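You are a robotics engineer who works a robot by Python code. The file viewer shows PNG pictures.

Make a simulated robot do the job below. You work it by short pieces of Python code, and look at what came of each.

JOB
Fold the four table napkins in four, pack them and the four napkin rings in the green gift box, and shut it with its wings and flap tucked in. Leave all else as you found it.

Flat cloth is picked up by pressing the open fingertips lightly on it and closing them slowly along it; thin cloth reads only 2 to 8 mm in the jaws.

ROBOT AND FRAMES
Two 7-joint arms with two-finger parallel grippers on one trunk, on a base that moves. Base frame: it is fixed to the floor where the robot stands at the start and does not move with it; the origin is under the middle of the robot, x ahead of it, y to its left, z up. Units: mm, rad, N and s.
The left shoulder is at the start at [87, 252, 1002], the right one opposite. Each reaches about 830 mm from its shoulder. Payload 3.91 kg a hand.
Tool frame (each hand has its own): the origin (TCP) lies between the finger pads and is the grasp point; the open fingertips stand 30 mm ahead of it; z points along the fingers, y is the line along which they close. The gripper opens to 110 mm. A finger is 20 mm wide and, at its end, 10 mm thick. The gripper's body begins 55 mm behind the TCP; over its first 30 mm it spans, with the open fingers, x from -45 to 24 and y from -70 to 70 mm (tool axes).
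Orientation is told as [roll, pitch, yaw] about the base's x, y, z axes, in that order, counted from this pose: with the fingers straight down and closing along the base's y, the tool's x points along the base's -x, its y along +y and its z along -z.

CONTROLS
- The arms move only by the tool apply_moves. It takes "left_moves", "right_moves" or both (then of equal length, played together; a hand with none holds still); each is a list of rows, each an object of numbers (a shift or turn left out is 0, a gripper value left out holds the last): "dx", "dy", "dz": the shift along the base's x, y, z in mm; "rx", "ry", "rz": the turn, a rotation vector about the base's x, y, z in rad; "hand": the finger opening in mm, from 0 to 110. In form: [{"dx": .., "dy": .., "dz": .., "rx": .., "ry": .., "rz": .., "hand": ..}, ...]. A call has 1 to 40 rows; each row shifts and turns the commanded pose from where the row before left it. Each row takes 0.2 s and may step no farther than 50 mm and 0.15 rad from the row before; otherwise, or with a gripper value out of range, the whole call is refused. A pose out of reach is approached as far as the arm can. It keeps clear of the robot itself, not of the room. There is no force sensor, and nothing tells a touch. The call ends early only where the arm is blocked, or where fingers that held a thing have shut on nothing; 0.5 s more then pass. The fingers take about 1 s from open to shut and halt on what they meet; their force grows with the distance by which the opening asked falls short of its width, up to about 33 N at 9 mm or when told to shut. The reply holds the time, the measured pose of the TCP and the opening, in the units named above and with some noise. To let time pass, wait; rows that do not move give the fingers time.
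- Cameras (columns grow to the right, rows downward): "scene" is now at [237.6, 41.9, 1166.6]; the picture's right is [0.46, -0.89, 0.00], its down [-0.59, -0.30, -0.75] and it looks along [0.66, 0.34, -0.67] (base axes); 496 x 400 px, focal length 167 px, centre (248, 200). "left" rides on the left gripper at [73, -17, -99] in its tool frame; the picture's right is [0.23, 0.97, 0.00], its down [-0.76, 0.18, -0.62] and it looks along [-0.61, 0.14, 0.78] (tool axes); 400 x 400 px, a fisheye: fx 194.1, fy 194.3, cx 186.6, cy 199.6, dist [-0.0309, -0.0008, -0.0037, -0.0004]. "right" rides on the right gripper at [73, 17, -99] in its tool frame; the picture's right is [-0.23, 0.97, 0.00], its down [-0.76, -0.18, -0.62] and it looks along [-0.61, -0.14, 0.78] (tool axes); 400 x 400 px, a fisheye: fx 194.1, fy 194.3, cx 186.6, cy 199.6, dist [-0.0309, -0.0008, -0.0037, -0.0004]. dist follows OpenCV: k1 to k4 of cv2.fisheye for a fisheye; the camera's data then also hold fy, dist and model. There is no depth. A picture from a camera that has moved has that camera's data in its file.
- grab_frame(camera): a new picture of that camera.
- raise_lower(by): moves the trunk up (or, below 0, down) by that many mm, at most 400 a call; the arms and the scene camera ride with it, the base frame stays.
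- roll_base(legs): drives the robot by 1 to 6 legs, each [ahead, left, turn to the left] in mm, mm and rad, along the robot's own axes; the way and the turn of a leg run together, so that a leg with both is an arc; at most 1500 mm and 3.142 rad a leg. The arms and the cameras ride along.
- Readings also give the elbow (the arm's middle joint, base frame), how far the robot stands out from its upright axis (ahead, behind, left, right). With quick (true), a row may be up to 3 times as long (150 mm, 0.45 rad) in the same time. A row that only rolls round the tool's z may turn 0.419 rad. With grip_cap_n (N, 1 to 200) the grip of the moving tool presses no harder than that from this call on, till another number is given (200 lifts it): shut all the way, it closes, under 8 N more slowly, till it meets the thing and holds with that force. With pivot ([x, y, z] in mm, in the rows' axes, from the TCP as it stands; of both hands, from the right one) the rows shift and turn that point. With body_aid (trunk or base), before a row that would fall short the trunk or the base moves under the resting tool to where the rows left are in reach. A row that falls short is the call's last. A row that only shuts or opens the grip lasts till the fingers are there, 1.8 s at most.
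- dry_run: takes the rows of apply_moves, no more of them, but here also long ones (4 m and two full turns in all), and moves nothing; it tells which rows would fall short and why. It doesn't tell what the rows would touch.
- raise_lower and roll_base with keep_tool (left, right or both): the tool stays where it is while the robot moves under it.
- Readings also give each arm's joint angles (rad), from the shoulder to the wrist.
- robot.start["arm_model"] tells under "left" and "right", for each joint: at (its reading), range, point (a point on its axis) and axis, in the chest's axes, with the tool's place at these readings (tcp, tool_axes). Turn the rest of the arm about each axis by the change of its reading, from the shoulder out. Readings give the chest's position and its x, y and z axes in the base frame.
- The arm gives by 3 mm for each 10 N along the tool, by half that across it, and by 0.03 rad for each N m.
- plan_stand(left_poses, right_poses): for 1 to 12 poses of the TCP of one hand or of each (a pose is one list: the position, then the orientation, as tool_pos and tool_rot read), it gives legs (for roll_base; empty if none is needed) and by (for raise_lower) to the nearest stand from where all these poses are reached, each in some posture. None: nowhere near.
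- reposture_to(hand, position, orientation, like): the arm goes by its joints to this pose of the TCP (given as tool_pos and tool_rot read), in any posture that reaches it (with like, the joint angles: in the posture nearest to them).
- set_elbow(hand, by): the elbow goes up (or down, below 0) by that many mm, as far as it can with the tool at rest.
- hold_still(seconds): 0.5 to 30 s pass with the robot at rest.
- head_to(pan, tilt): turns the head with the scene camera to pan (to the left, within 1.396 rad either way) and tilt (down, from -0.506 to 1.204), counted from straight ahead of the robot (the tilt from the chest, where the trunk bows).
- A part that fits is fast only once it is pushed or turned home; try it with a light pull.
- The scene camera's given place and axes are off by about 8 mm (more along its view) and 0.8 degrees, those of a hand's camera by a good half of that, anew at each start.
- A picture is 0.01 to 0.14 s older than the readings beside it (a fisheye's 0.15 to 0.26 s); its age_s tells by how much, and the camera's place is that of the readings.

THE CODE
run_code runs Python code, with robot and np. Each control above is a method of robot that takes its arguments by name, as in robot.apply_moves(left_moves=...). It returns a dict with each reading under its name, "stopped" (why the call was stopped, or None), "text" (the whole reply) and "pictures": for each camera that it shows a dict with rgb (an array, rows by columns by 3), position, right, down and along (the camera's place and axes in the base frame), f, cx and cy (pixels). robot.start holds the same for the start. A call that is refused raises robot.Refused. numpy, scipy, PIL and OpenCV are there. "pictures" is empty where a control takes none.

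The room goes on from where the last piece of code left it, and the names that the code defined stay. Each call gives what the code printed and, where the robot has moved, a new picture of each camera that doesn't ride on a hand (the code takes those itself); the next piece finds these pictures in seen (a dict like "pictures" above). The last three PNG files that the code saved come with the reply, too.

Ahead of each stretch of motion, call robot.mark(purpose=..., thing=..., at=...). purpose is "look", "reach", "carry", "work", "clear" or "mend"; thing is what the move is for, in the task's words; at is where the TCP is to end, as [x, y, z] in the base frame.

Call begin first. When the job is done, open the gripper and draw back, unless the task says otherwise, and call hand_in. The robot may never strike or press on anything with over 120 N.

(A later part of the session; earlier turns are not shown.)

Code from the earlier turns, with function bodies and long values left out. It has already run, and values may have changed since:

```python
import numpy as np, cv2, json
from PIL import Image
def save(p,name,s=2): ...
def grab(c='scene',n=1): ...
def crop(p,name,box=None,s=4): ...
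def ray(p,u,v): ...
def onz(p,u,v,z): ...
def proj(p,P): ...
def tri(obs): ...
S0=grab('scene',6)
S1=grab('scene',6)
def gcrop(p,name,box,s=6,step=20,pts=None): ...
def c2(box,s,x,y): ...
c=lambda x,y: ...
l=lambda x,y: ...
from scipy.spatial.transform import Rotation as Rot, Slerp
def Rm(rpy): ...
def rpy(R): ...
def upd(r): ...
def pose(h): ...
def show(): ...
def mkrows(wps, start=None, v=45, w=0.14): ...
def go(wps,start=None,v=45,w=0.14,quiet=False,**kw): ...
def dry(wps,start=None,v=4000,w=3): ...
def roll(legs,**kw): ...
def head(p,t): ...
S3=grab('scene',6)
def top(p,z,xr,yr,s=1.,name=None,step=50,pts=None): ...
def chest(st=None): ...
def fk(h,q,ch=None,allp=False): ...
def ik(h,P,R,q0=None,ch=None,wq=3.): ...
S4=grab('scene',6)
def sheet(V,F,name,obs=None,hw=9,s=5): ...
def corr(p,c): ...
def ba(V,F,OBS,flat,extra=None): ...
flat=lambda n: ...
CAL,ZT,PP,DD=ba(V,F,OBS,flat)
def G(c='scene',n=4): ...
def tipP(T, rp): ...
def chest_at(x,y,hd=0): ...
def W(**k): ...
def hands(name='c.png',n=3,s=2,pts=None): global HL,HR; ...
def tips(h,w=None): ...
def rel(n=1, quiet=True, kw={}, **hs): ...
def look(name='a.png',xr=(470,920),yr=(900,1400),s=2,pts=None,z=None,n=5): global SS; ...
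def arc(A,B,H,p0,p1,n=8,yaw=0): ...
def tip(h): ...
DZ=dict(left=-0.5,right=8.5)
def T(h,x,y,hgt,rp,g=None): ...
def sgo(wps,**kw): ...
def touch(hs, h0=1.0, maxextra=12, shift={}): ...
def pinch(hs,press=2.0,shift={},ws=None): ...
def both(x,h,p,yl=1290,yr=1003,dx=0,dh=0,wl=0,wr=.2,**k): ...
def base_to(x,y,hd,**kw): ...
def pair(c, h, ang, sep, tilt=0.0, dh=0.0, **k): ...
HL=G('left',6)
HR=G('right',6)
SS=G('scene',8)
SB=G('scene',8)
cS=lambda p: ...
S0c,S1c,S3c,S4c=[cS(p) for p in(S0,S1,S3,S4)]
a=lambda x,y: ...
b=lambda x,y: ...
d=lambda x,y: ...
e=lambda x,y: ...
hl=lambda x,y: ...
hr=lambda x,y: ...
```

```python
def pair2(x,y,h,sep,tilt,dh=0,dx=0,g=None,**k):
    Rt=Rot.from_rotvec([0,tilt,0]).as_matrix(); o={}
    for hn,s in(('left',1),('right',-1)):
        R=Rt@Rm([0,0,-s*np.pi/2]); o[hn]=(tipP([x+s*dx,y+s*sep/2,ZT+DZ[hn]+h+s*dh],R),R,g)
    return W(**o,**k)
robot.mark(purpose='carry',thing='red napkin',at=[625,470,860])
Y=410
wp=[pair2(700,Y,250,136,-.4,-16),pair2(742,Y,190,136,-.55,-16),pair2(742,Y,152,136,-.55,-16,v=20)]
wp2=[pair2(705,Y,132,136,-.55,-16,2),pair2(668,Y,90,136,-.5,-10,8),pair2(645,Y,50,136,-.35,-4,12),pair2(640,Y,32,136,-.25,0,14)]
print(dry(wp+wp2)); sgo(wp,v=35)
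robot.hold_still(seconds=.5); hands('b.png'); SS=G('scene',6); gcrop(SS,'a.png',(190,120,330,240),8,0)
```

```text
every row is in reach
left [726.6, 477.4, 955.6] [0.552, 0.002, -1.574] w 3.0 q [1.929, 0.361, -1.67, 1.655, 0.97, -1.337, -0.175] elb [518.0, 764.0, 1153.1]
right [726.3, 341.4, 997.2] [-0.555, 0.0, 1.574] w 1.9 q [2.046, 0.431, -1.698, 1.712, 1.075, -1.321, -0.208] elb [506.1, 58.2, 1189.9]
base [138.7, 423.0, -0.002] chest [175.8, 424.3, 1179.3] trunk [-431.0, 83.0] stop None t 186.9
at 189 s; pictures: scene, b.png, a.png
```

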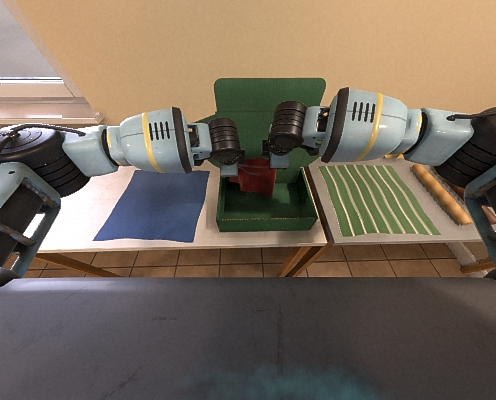

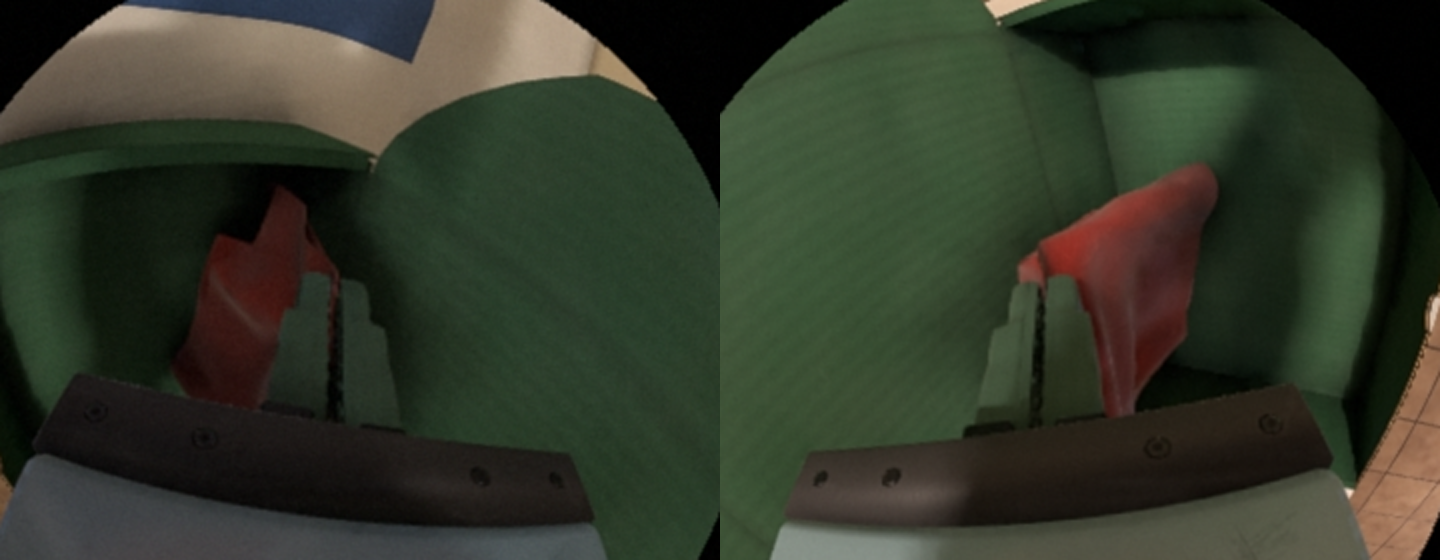

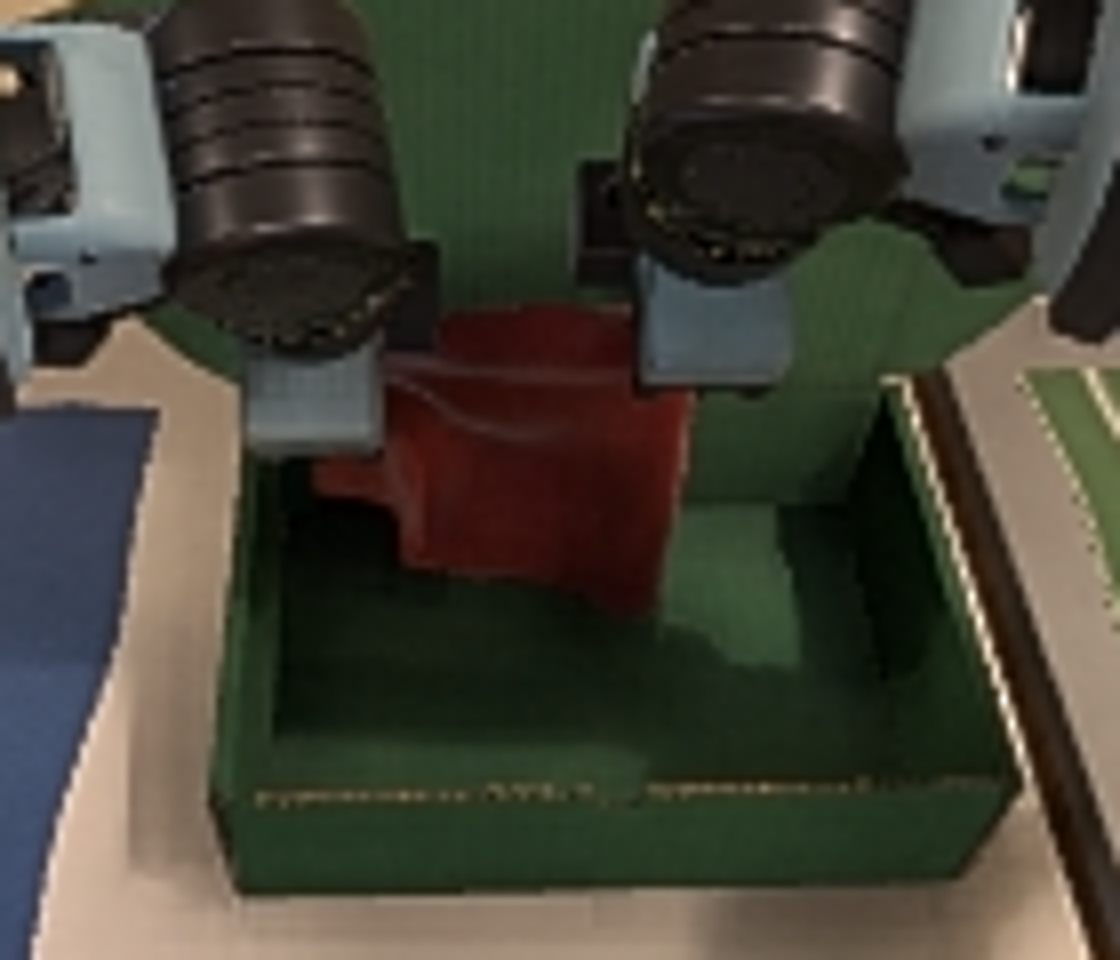

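```python
e=lambda x,y:(SS,)+c2((190,120),8,x,y)
print(tri([e(645,613),hr(1208,170)])); print(tri([e(403,565),hl(217,237)])); print(tri([e(312,492),hl(280,186)]))
```

```text
(array([718.94258298, 330.73935931, 787.82797833]), [array([-0.3, -0.3]), array([ 0.6, -0.8])])
(array([728.81372198, 454.00773774, 813.84763897]), [array([-0. ,  0.1]), array([0.2, 0.2])])
(array([750.30874537, 497.88059788, 845.70969205]), [array([ 0.1, -0.1]), array([-0.2, -0.3])])
at 189 s; pictures: none, as the robot has not moved
```

```python
wp2=[pair2(712,Y,140,136,-.55,-22,6),pair2(678,Y,100,136,-.5,-18,14),pair2(655,Y,55,136,-.35,-8,22),pair2(648,Y,28,136,-.22,-4,24)]
sgo(wp2,v=20)
robot.hold_still(seconds=.5); hands('b.png'); SS=G('scene',6); gcrop(SS,'a.png',(190,120,330,240),8,0)
```

```text
left [664.1, 476.4, 848.5] [0.217, 0.002, -1.569] w 3.0 q [1.758, 0.337, -1.696, 1.587, 1.145, -1.326, -0.234] elb [510.9, 756.0, 1098.1]
right [617.8, 343.4, 865.6] [-0.22, -0.003, 1.565] w 1.9 q [1.836, 0.449, -1.772, 1.834, 1.155, -1.321, -0.101] elb [501.0, 52.9, 1123.0]
base [138.7, 423.0, -0.002] chest [175.4, 424.3, 1179.7] trunk [-431.0, 83.0] stop None t 191.2
at 196 s; pictures: scene, b.png, a.png
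```

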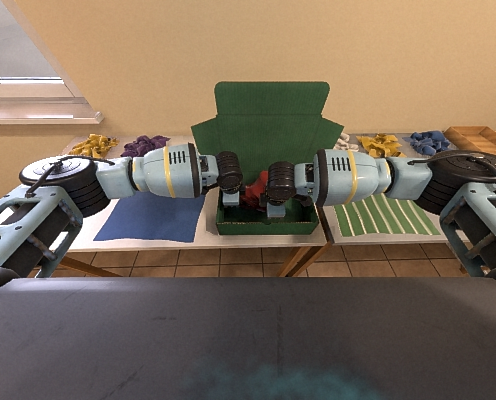

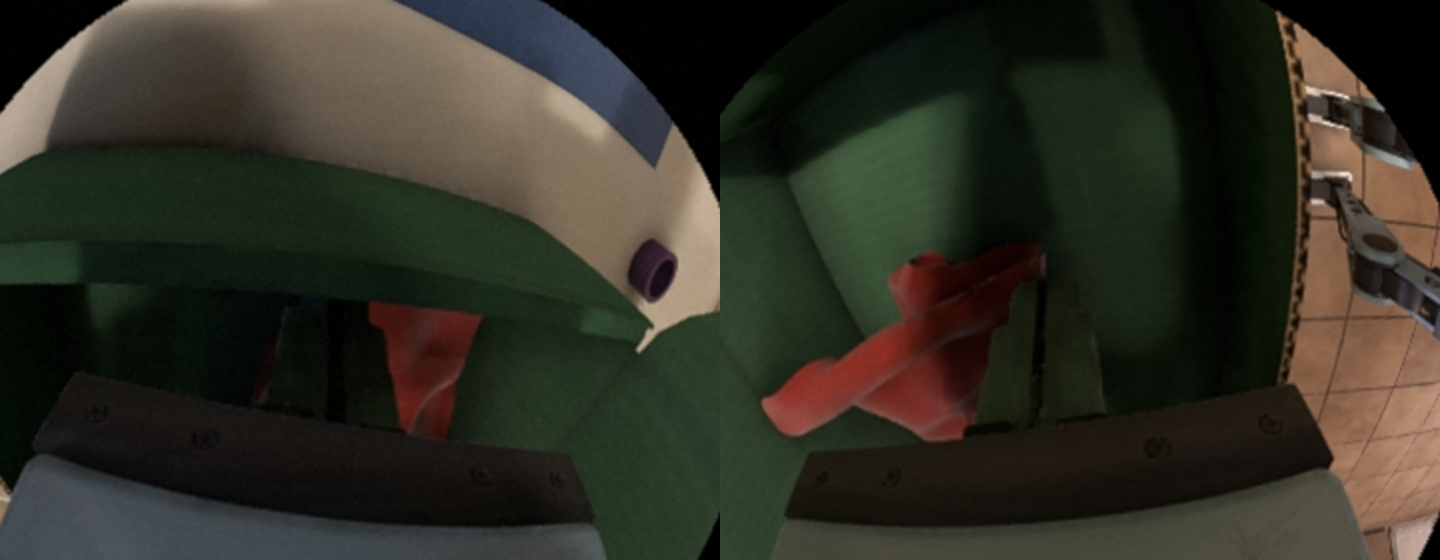

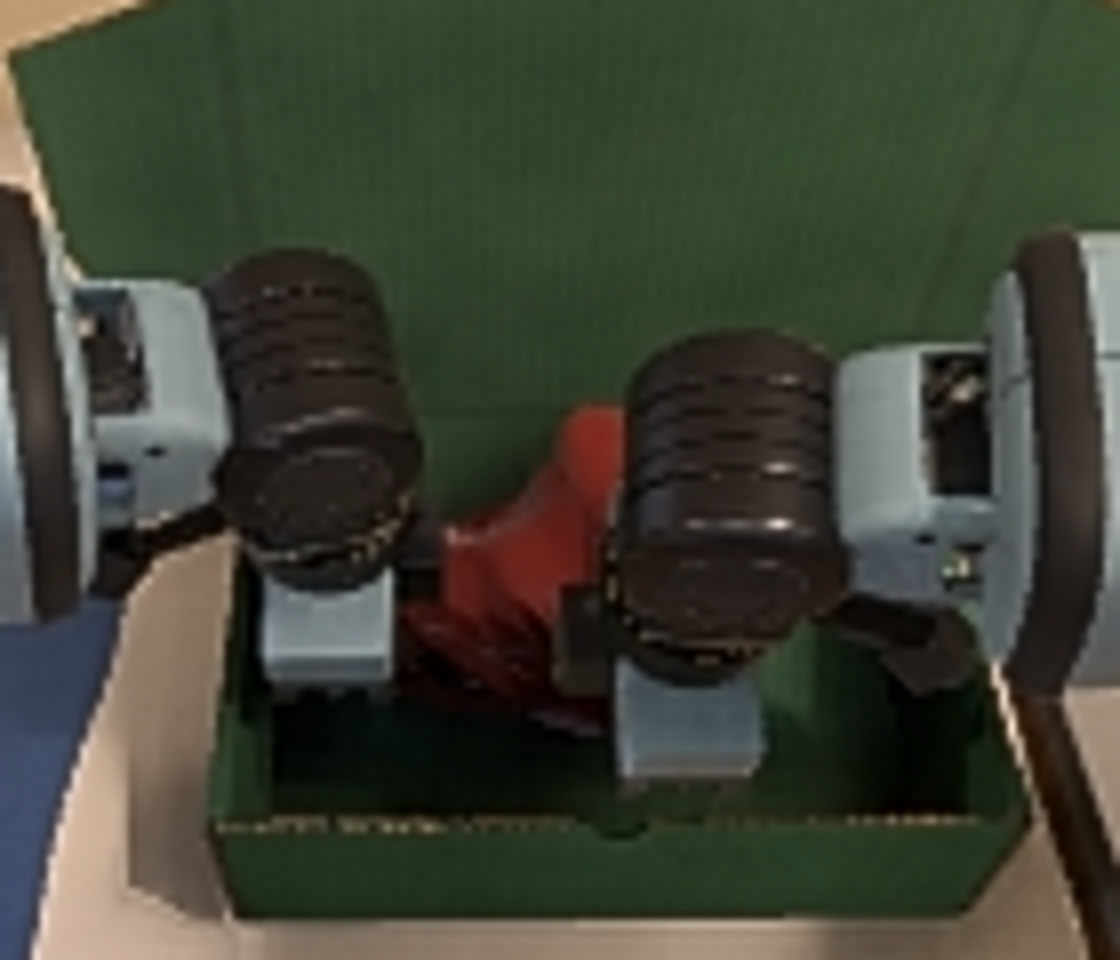

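```python
HR=G('right',8); im=(255*(HR['rgb']/255.)**.6).astype(np.uint8); q=dict(HR,rgb=im); gcrop(q,'a.png',(20,110,240,260),6,10)
e=lambda x,y:(SS,)+c2((190,120),8,x,y)
print(tri([e(590,410),hr(770,415)]))
top(SS,ZT+91,(500,820),(170,570),3,'b.png',step=20)
```

```text
(array([770.83489691, 358.54624302, 886.91441461]), [array([ 1. , -1.2]), array([4.8, 0.4])])
at 200 s; pictures: a.png, b.png
```

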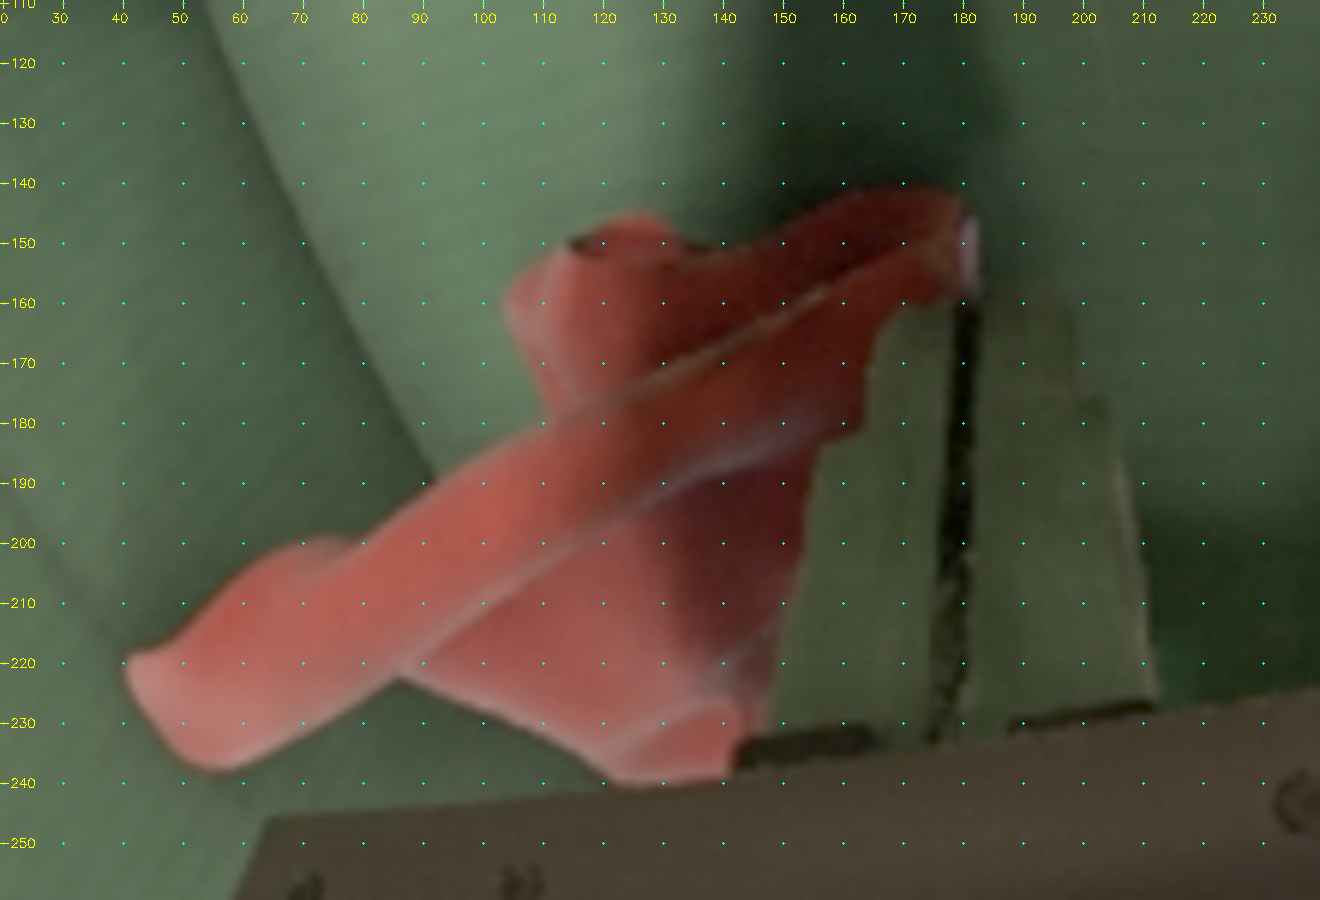

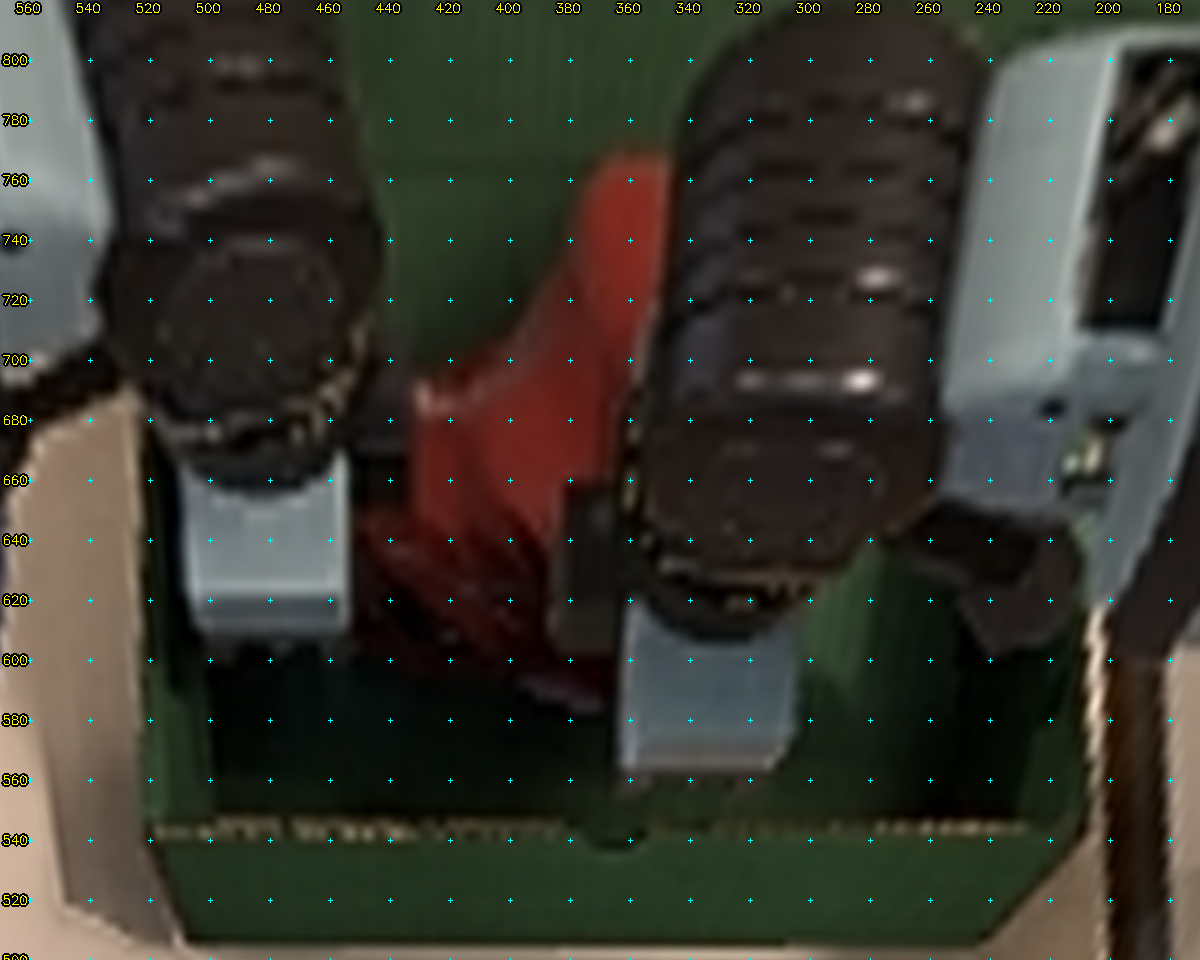

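```python
robot.mark(purpose='mend',thing='red napkin',at=[690,470,1050])
sgo([pair2(672,Y,90,136,-.35,-14,10),pair2(700,Y,180,136,-.35,-18,0)],v=25)
robot.hold_still(seconds=.5); hands('b.png'); SS=G('scene',6); gcrop(SS,'a.png',(190,100,330,240),7,0)
```

```text
left [691.1, 479.7, 985.4] [0.349, 0.0, -1.569] w 3.0 q [1.981, 0.375, -1.597, 1.676, 1.234, -1.457, -0.239] elb [516.9, 768.1, 1171.9]
right [688.5, 340.5, 1029.4] [-0.345, 0.002, 1.569] w 1.9 q [2.101, 0.436, -1.62, 1.714, 1.351, -1.459, -0.281] elb [504.0, 57.0, 1208.9]
base [138.7, 423.0, -0.002] chest [175.9, 424.5, 1178.9] trunk [-431.0, 83.0] stop None t 202.7
at 204 s; pictures: scene, b.png, a.png
```

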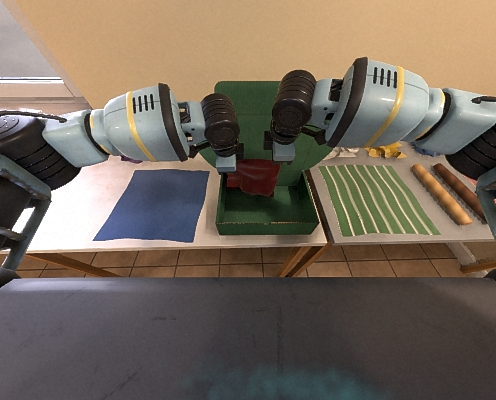

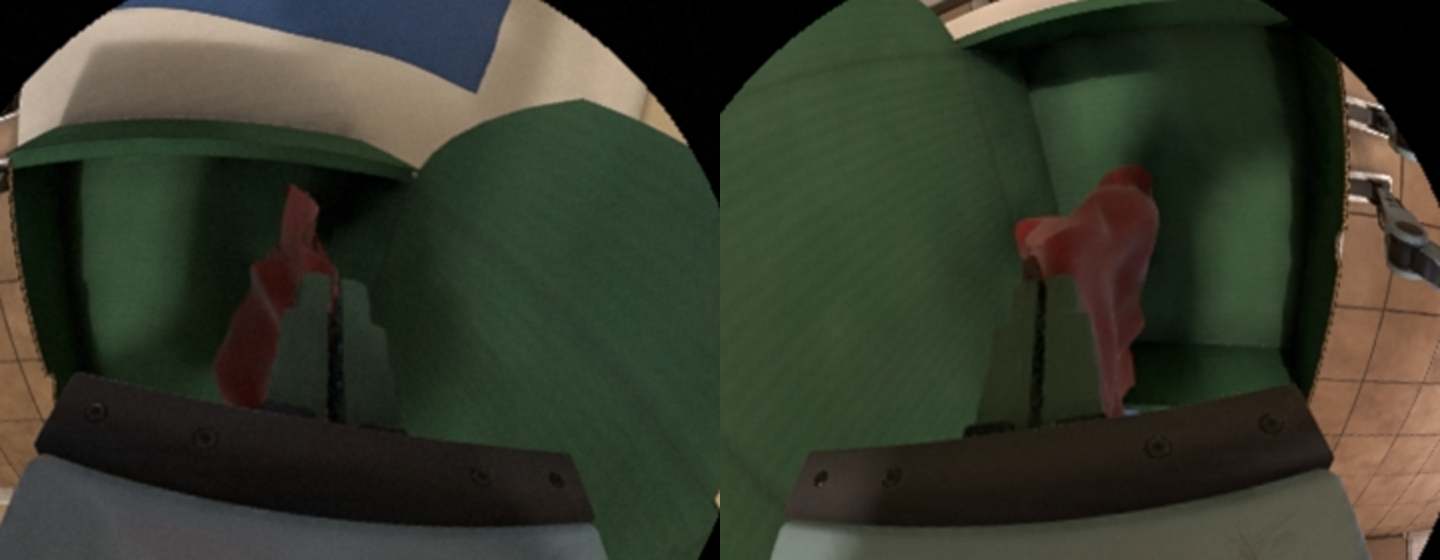

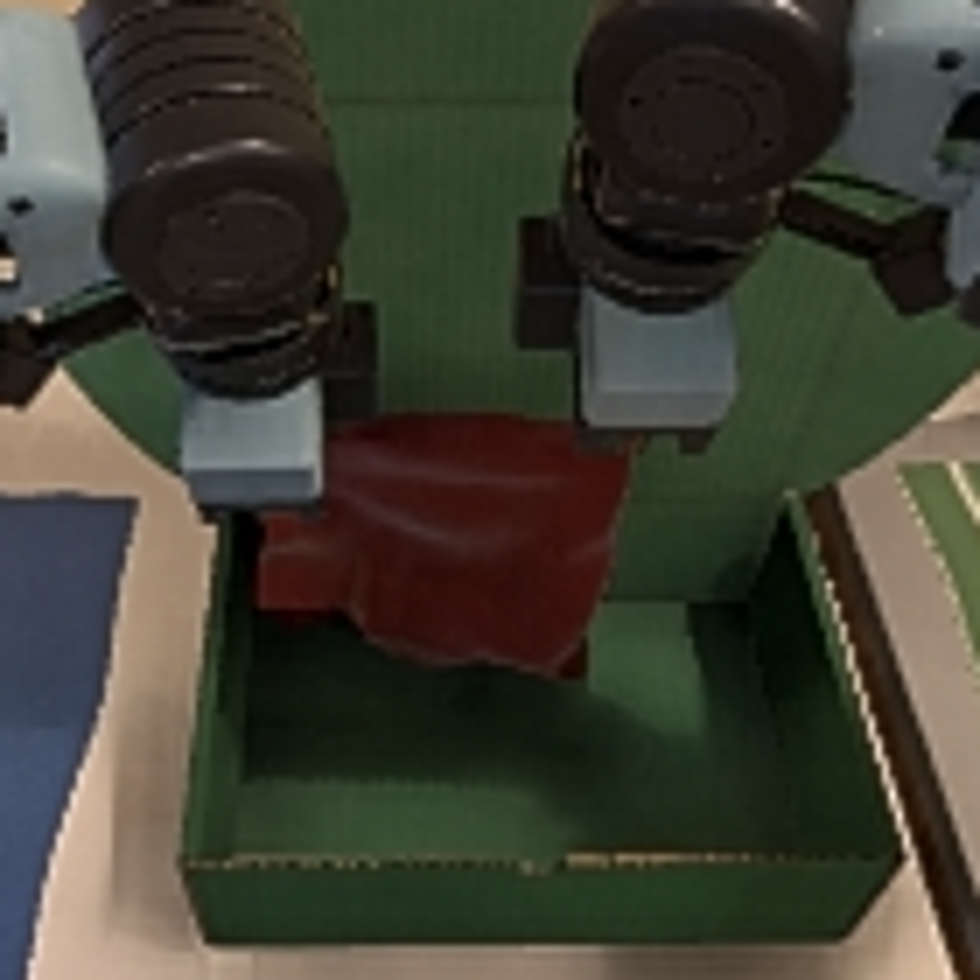

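```python
def bright(p,g=.6): return dict(p,rgb=(255*(p['rgb']/255.)**g).astype(np.uint8))
HR=G('right',8); HL=G('left',8)
gcrop(bright(HR),'a.png',(110,70,260,240),6,10,pts=[[765,y,887+8] for y in range(260,400,20)])
gcrop(bright(HL),'b.png',(110,90,260,240),6,10)
```

```text
at 204 s; pictures: a.png, b.png
```

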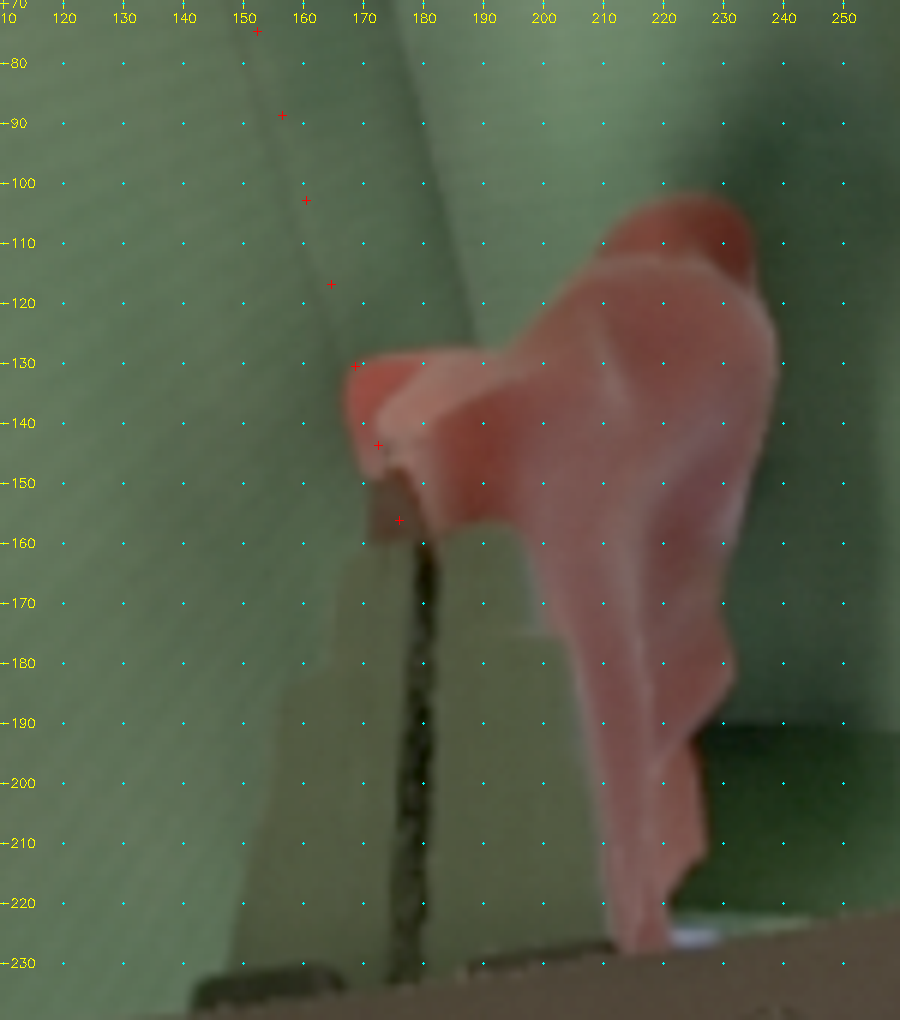

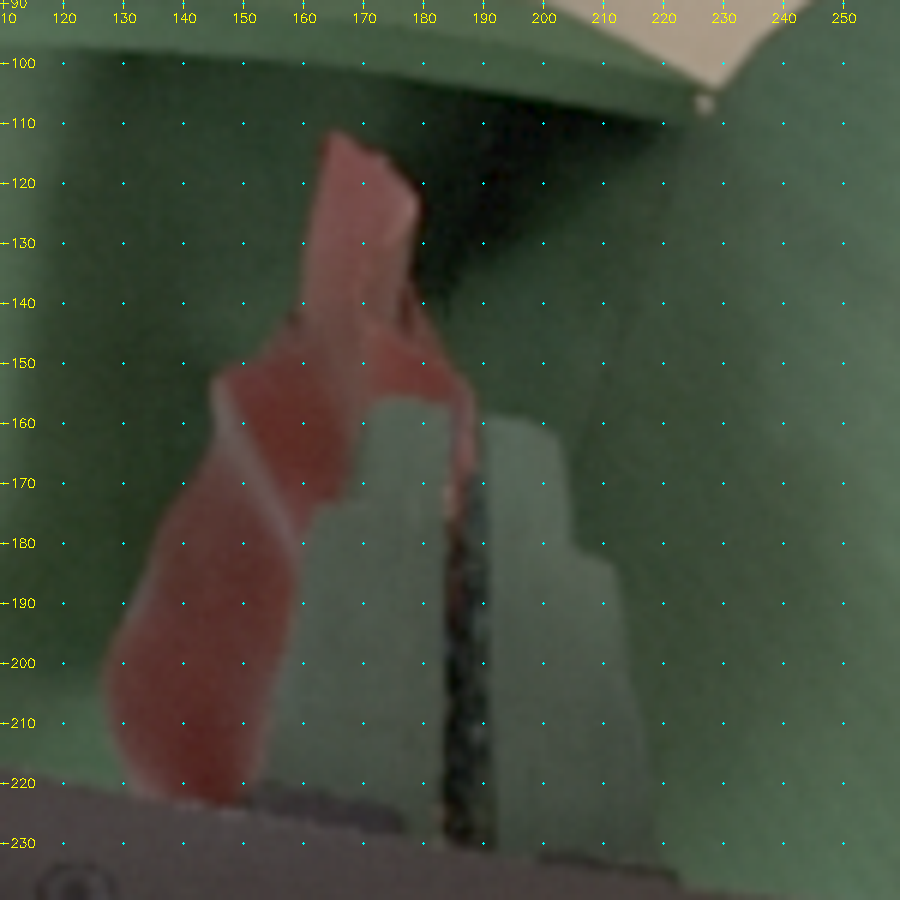

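```python
ims=[]
for h in(225,245):
    sgo([pair2(708,Y,h,136,-.35,-18,0)],v=12,quiet=True)
    robot.hold_still(seconds=.5); HR=G('right',4); SS=G('scene',3)
    ims.append(np.hstack([cv2.resize(bright(HR)['rgb'][60:200,110:260],None,fx=4,fy=4,interpolation=2),cv2.resize(SS['rgb'][110:250,190:340],None,fx=4,fy=4,interpolation=2)]))
Image.fromarray(np.vstack(ims)).save('a.png')
```

```text
at 207 s; pictures: scene, a.png
```

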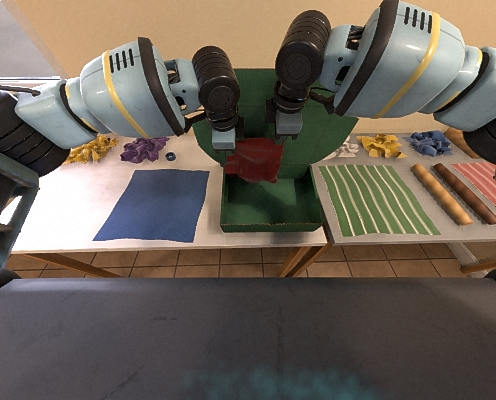

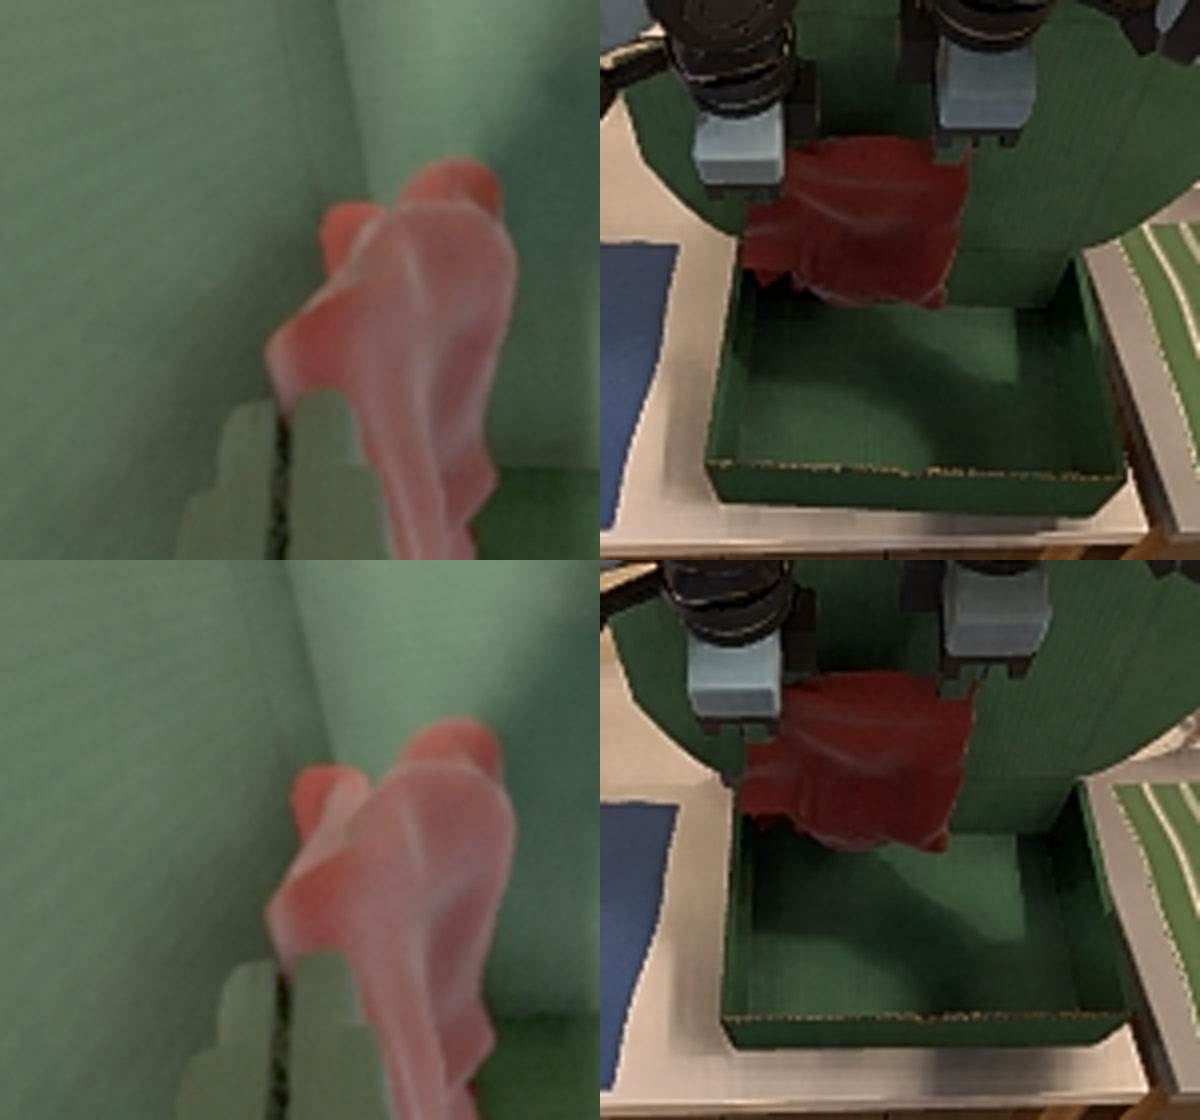

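```python
sgo([pair2(708,Y,175,136,-.35,-18,0)],v=12)
robot.hold_still(seconds=.7); HR=G('right',4); SS=G('scene',6)
top(SS,ZT+91,(500,820),(150,570),3,'b.png',step=20); gcrop(bright(HR),'a.png',(110,70,260,240),6,10)
```

```text
left [697.8, 477.9, 979.4] [0.349, 0.0, -1.578] w 3.0 q [1.97, 0.365, -1.595, 1.646, 1.223, -1.447, -0.265] elb [517.9, 765.0, 1165.9]
right [696.6, 342.8, 1025.4] [-0.354, 0.002, 1.571] w 1.9 q [2.091, 0.424, -1.618, 1.686, 1.333, -1.454, -0.295] elb [506.1, 61.1, 1203.7]
base [138.7, 423.0, -0.002] chest [176.3, 424.3, 1178.0] trunk [-431.0, 83.0] stop None t 208.9
at 210 s; pictures: scene, b.png, a.png
```

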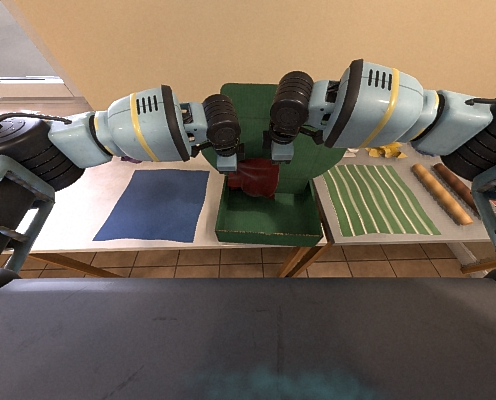

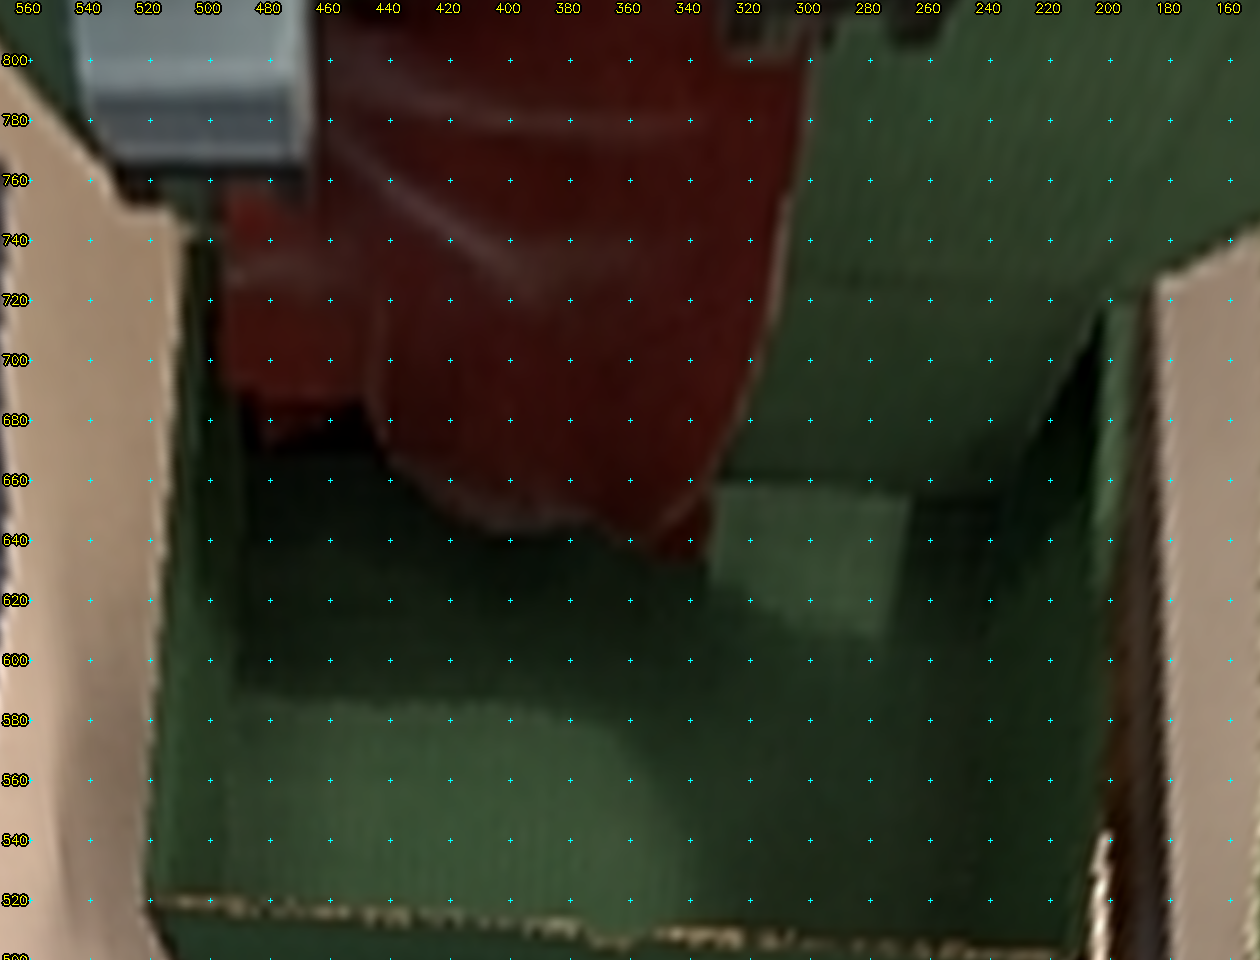

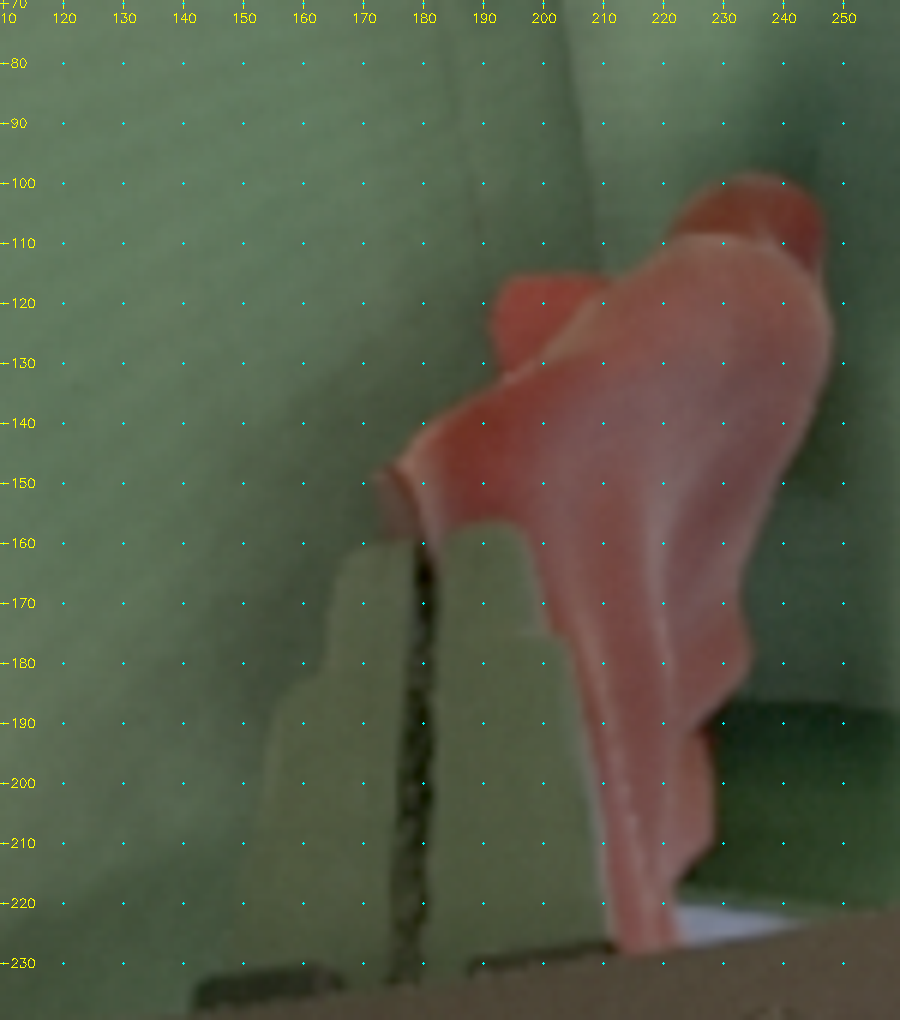

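```python
SS=G('scene',8); gcrop(bright(SS,.8),'a.png',(180,65,370,260),6,10); hands('b.png')
for ang in(0,.1,.2,.3):
    print(ang,proj(SS,[731+295*np.sin(ang),430,886+295*np.cos(ang)]),proj(SS,[722+183*np.sin(ang),125,886+183*np.cos(ang)]))
```

```text
0 [244.52107189  86.20520186] [354.85750619 133.45886979]
0.1 [244.57622961  81.7587118 ] [352.23250386 130.03534916]
0.2 [244.64165103  79.1476664 ] [349.44298541 127.39265504]
0.3 [244.71433623  78.17503255] [346.55005798 125.51726694]
at 210 s; pictures: a.png, b.png
```

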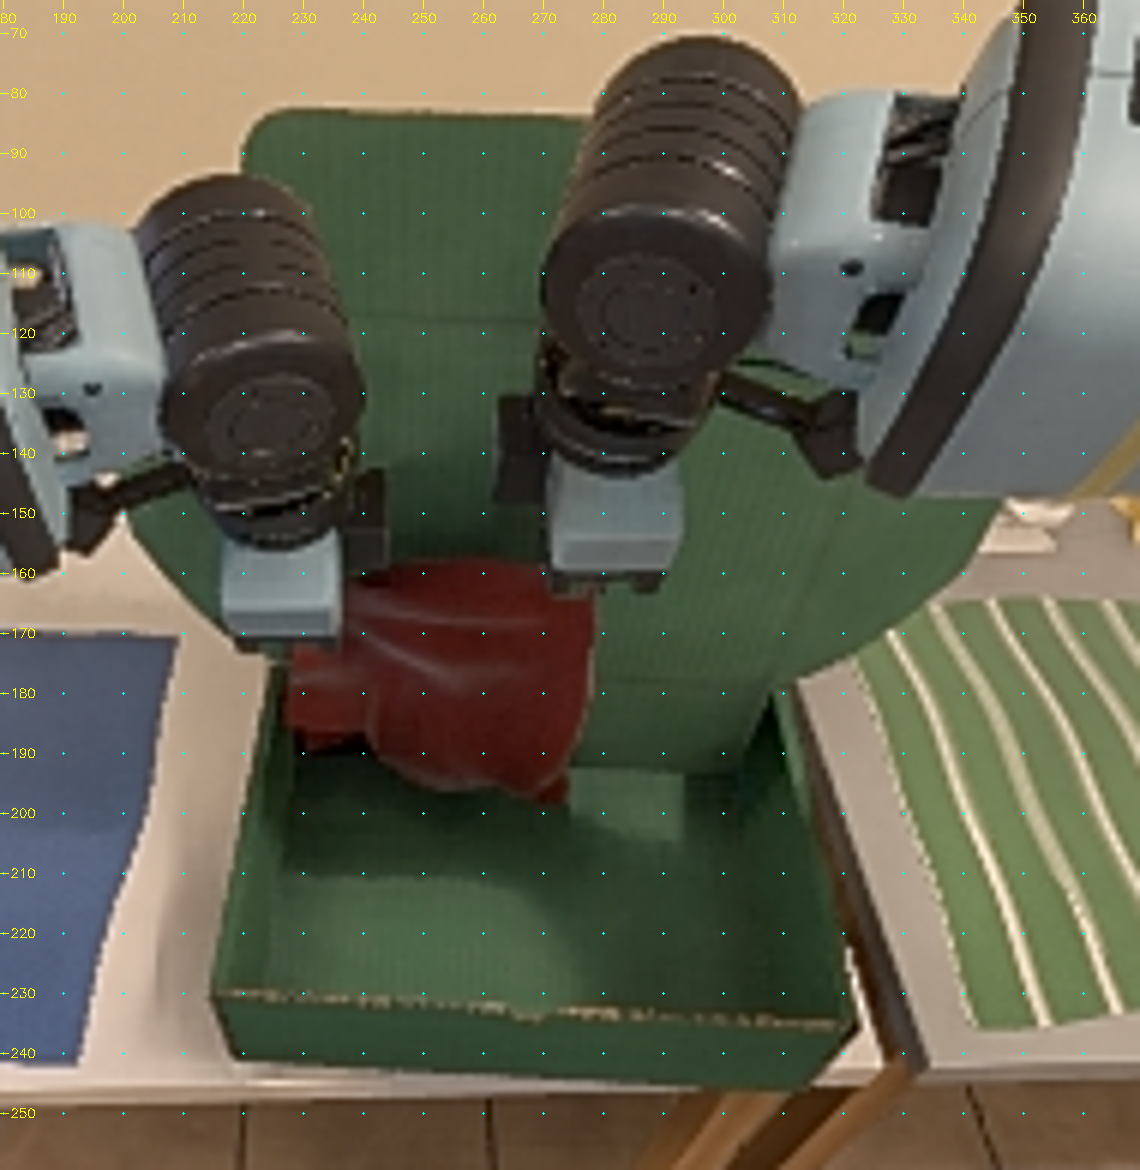

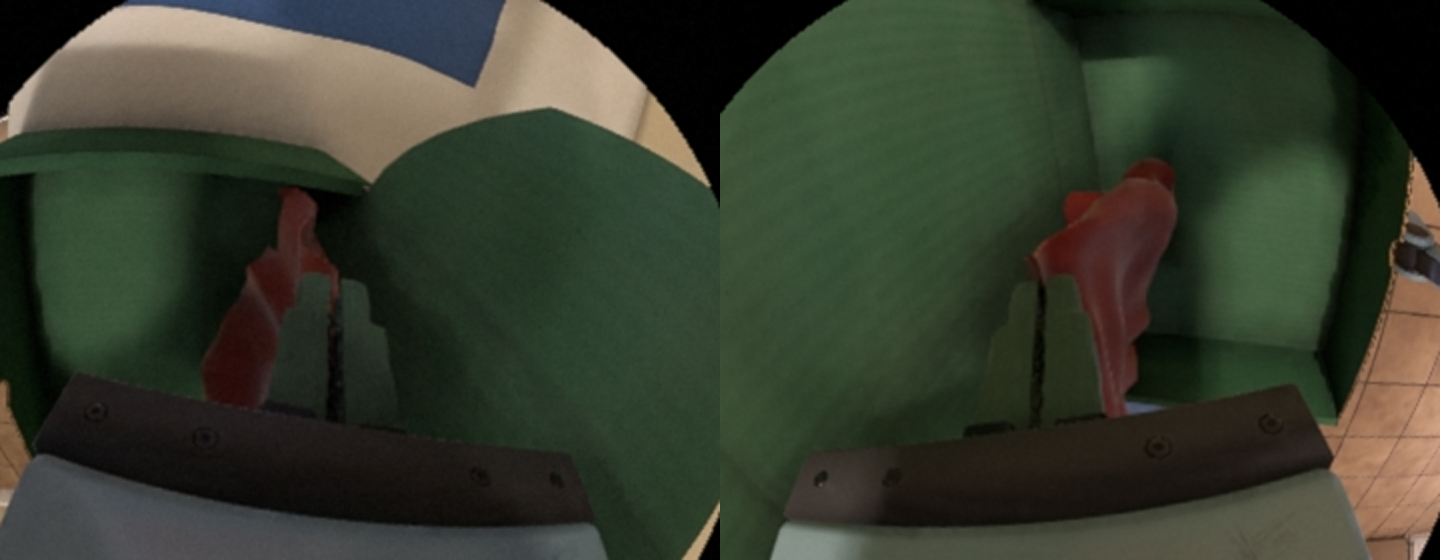

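```python
Y=398
sgo([pair2(690,Y,160,136,-.4,-20,2),pair2(655,Y,128,136,-.45,-22,8),pair2(630,Y,85,136,-.45,-16,14),pair2(618,Y,48,136,-.35,-8,18),pair2(616,Y,27,136,-.25,-4,20)],v=18)
robot.hold_still(seconds=.5); hands('b.png'); HR=G('right',6); gcrop(bright(HR),'a.png',(20,110,240,260),6,10)
```

```text
left [628.6, 465.5, 847.8] [0.248, 0.0, -1.567] w 3.0 q [1.763, 0.342, -1.731, 1.728, 1.08, -1.349, -0.086] elb [510.8, 758.1, 1098.0]
right [589.1, 330.0, 864.5] [-0.255, -0.011, 1.569] w 1.9 q [1.84, 0.513, -1.805, 1.983, 1.075, -1.328, -0.002] elb [492.1, 32.8, 1123.0]
base [138.7, 423.0, -0.002] chest [175.8, 424.4, 1179.3] trunk [-431.0, 83.0] stop None t 213.0
at 217 s; pictures: scene, b.png, a.png
```

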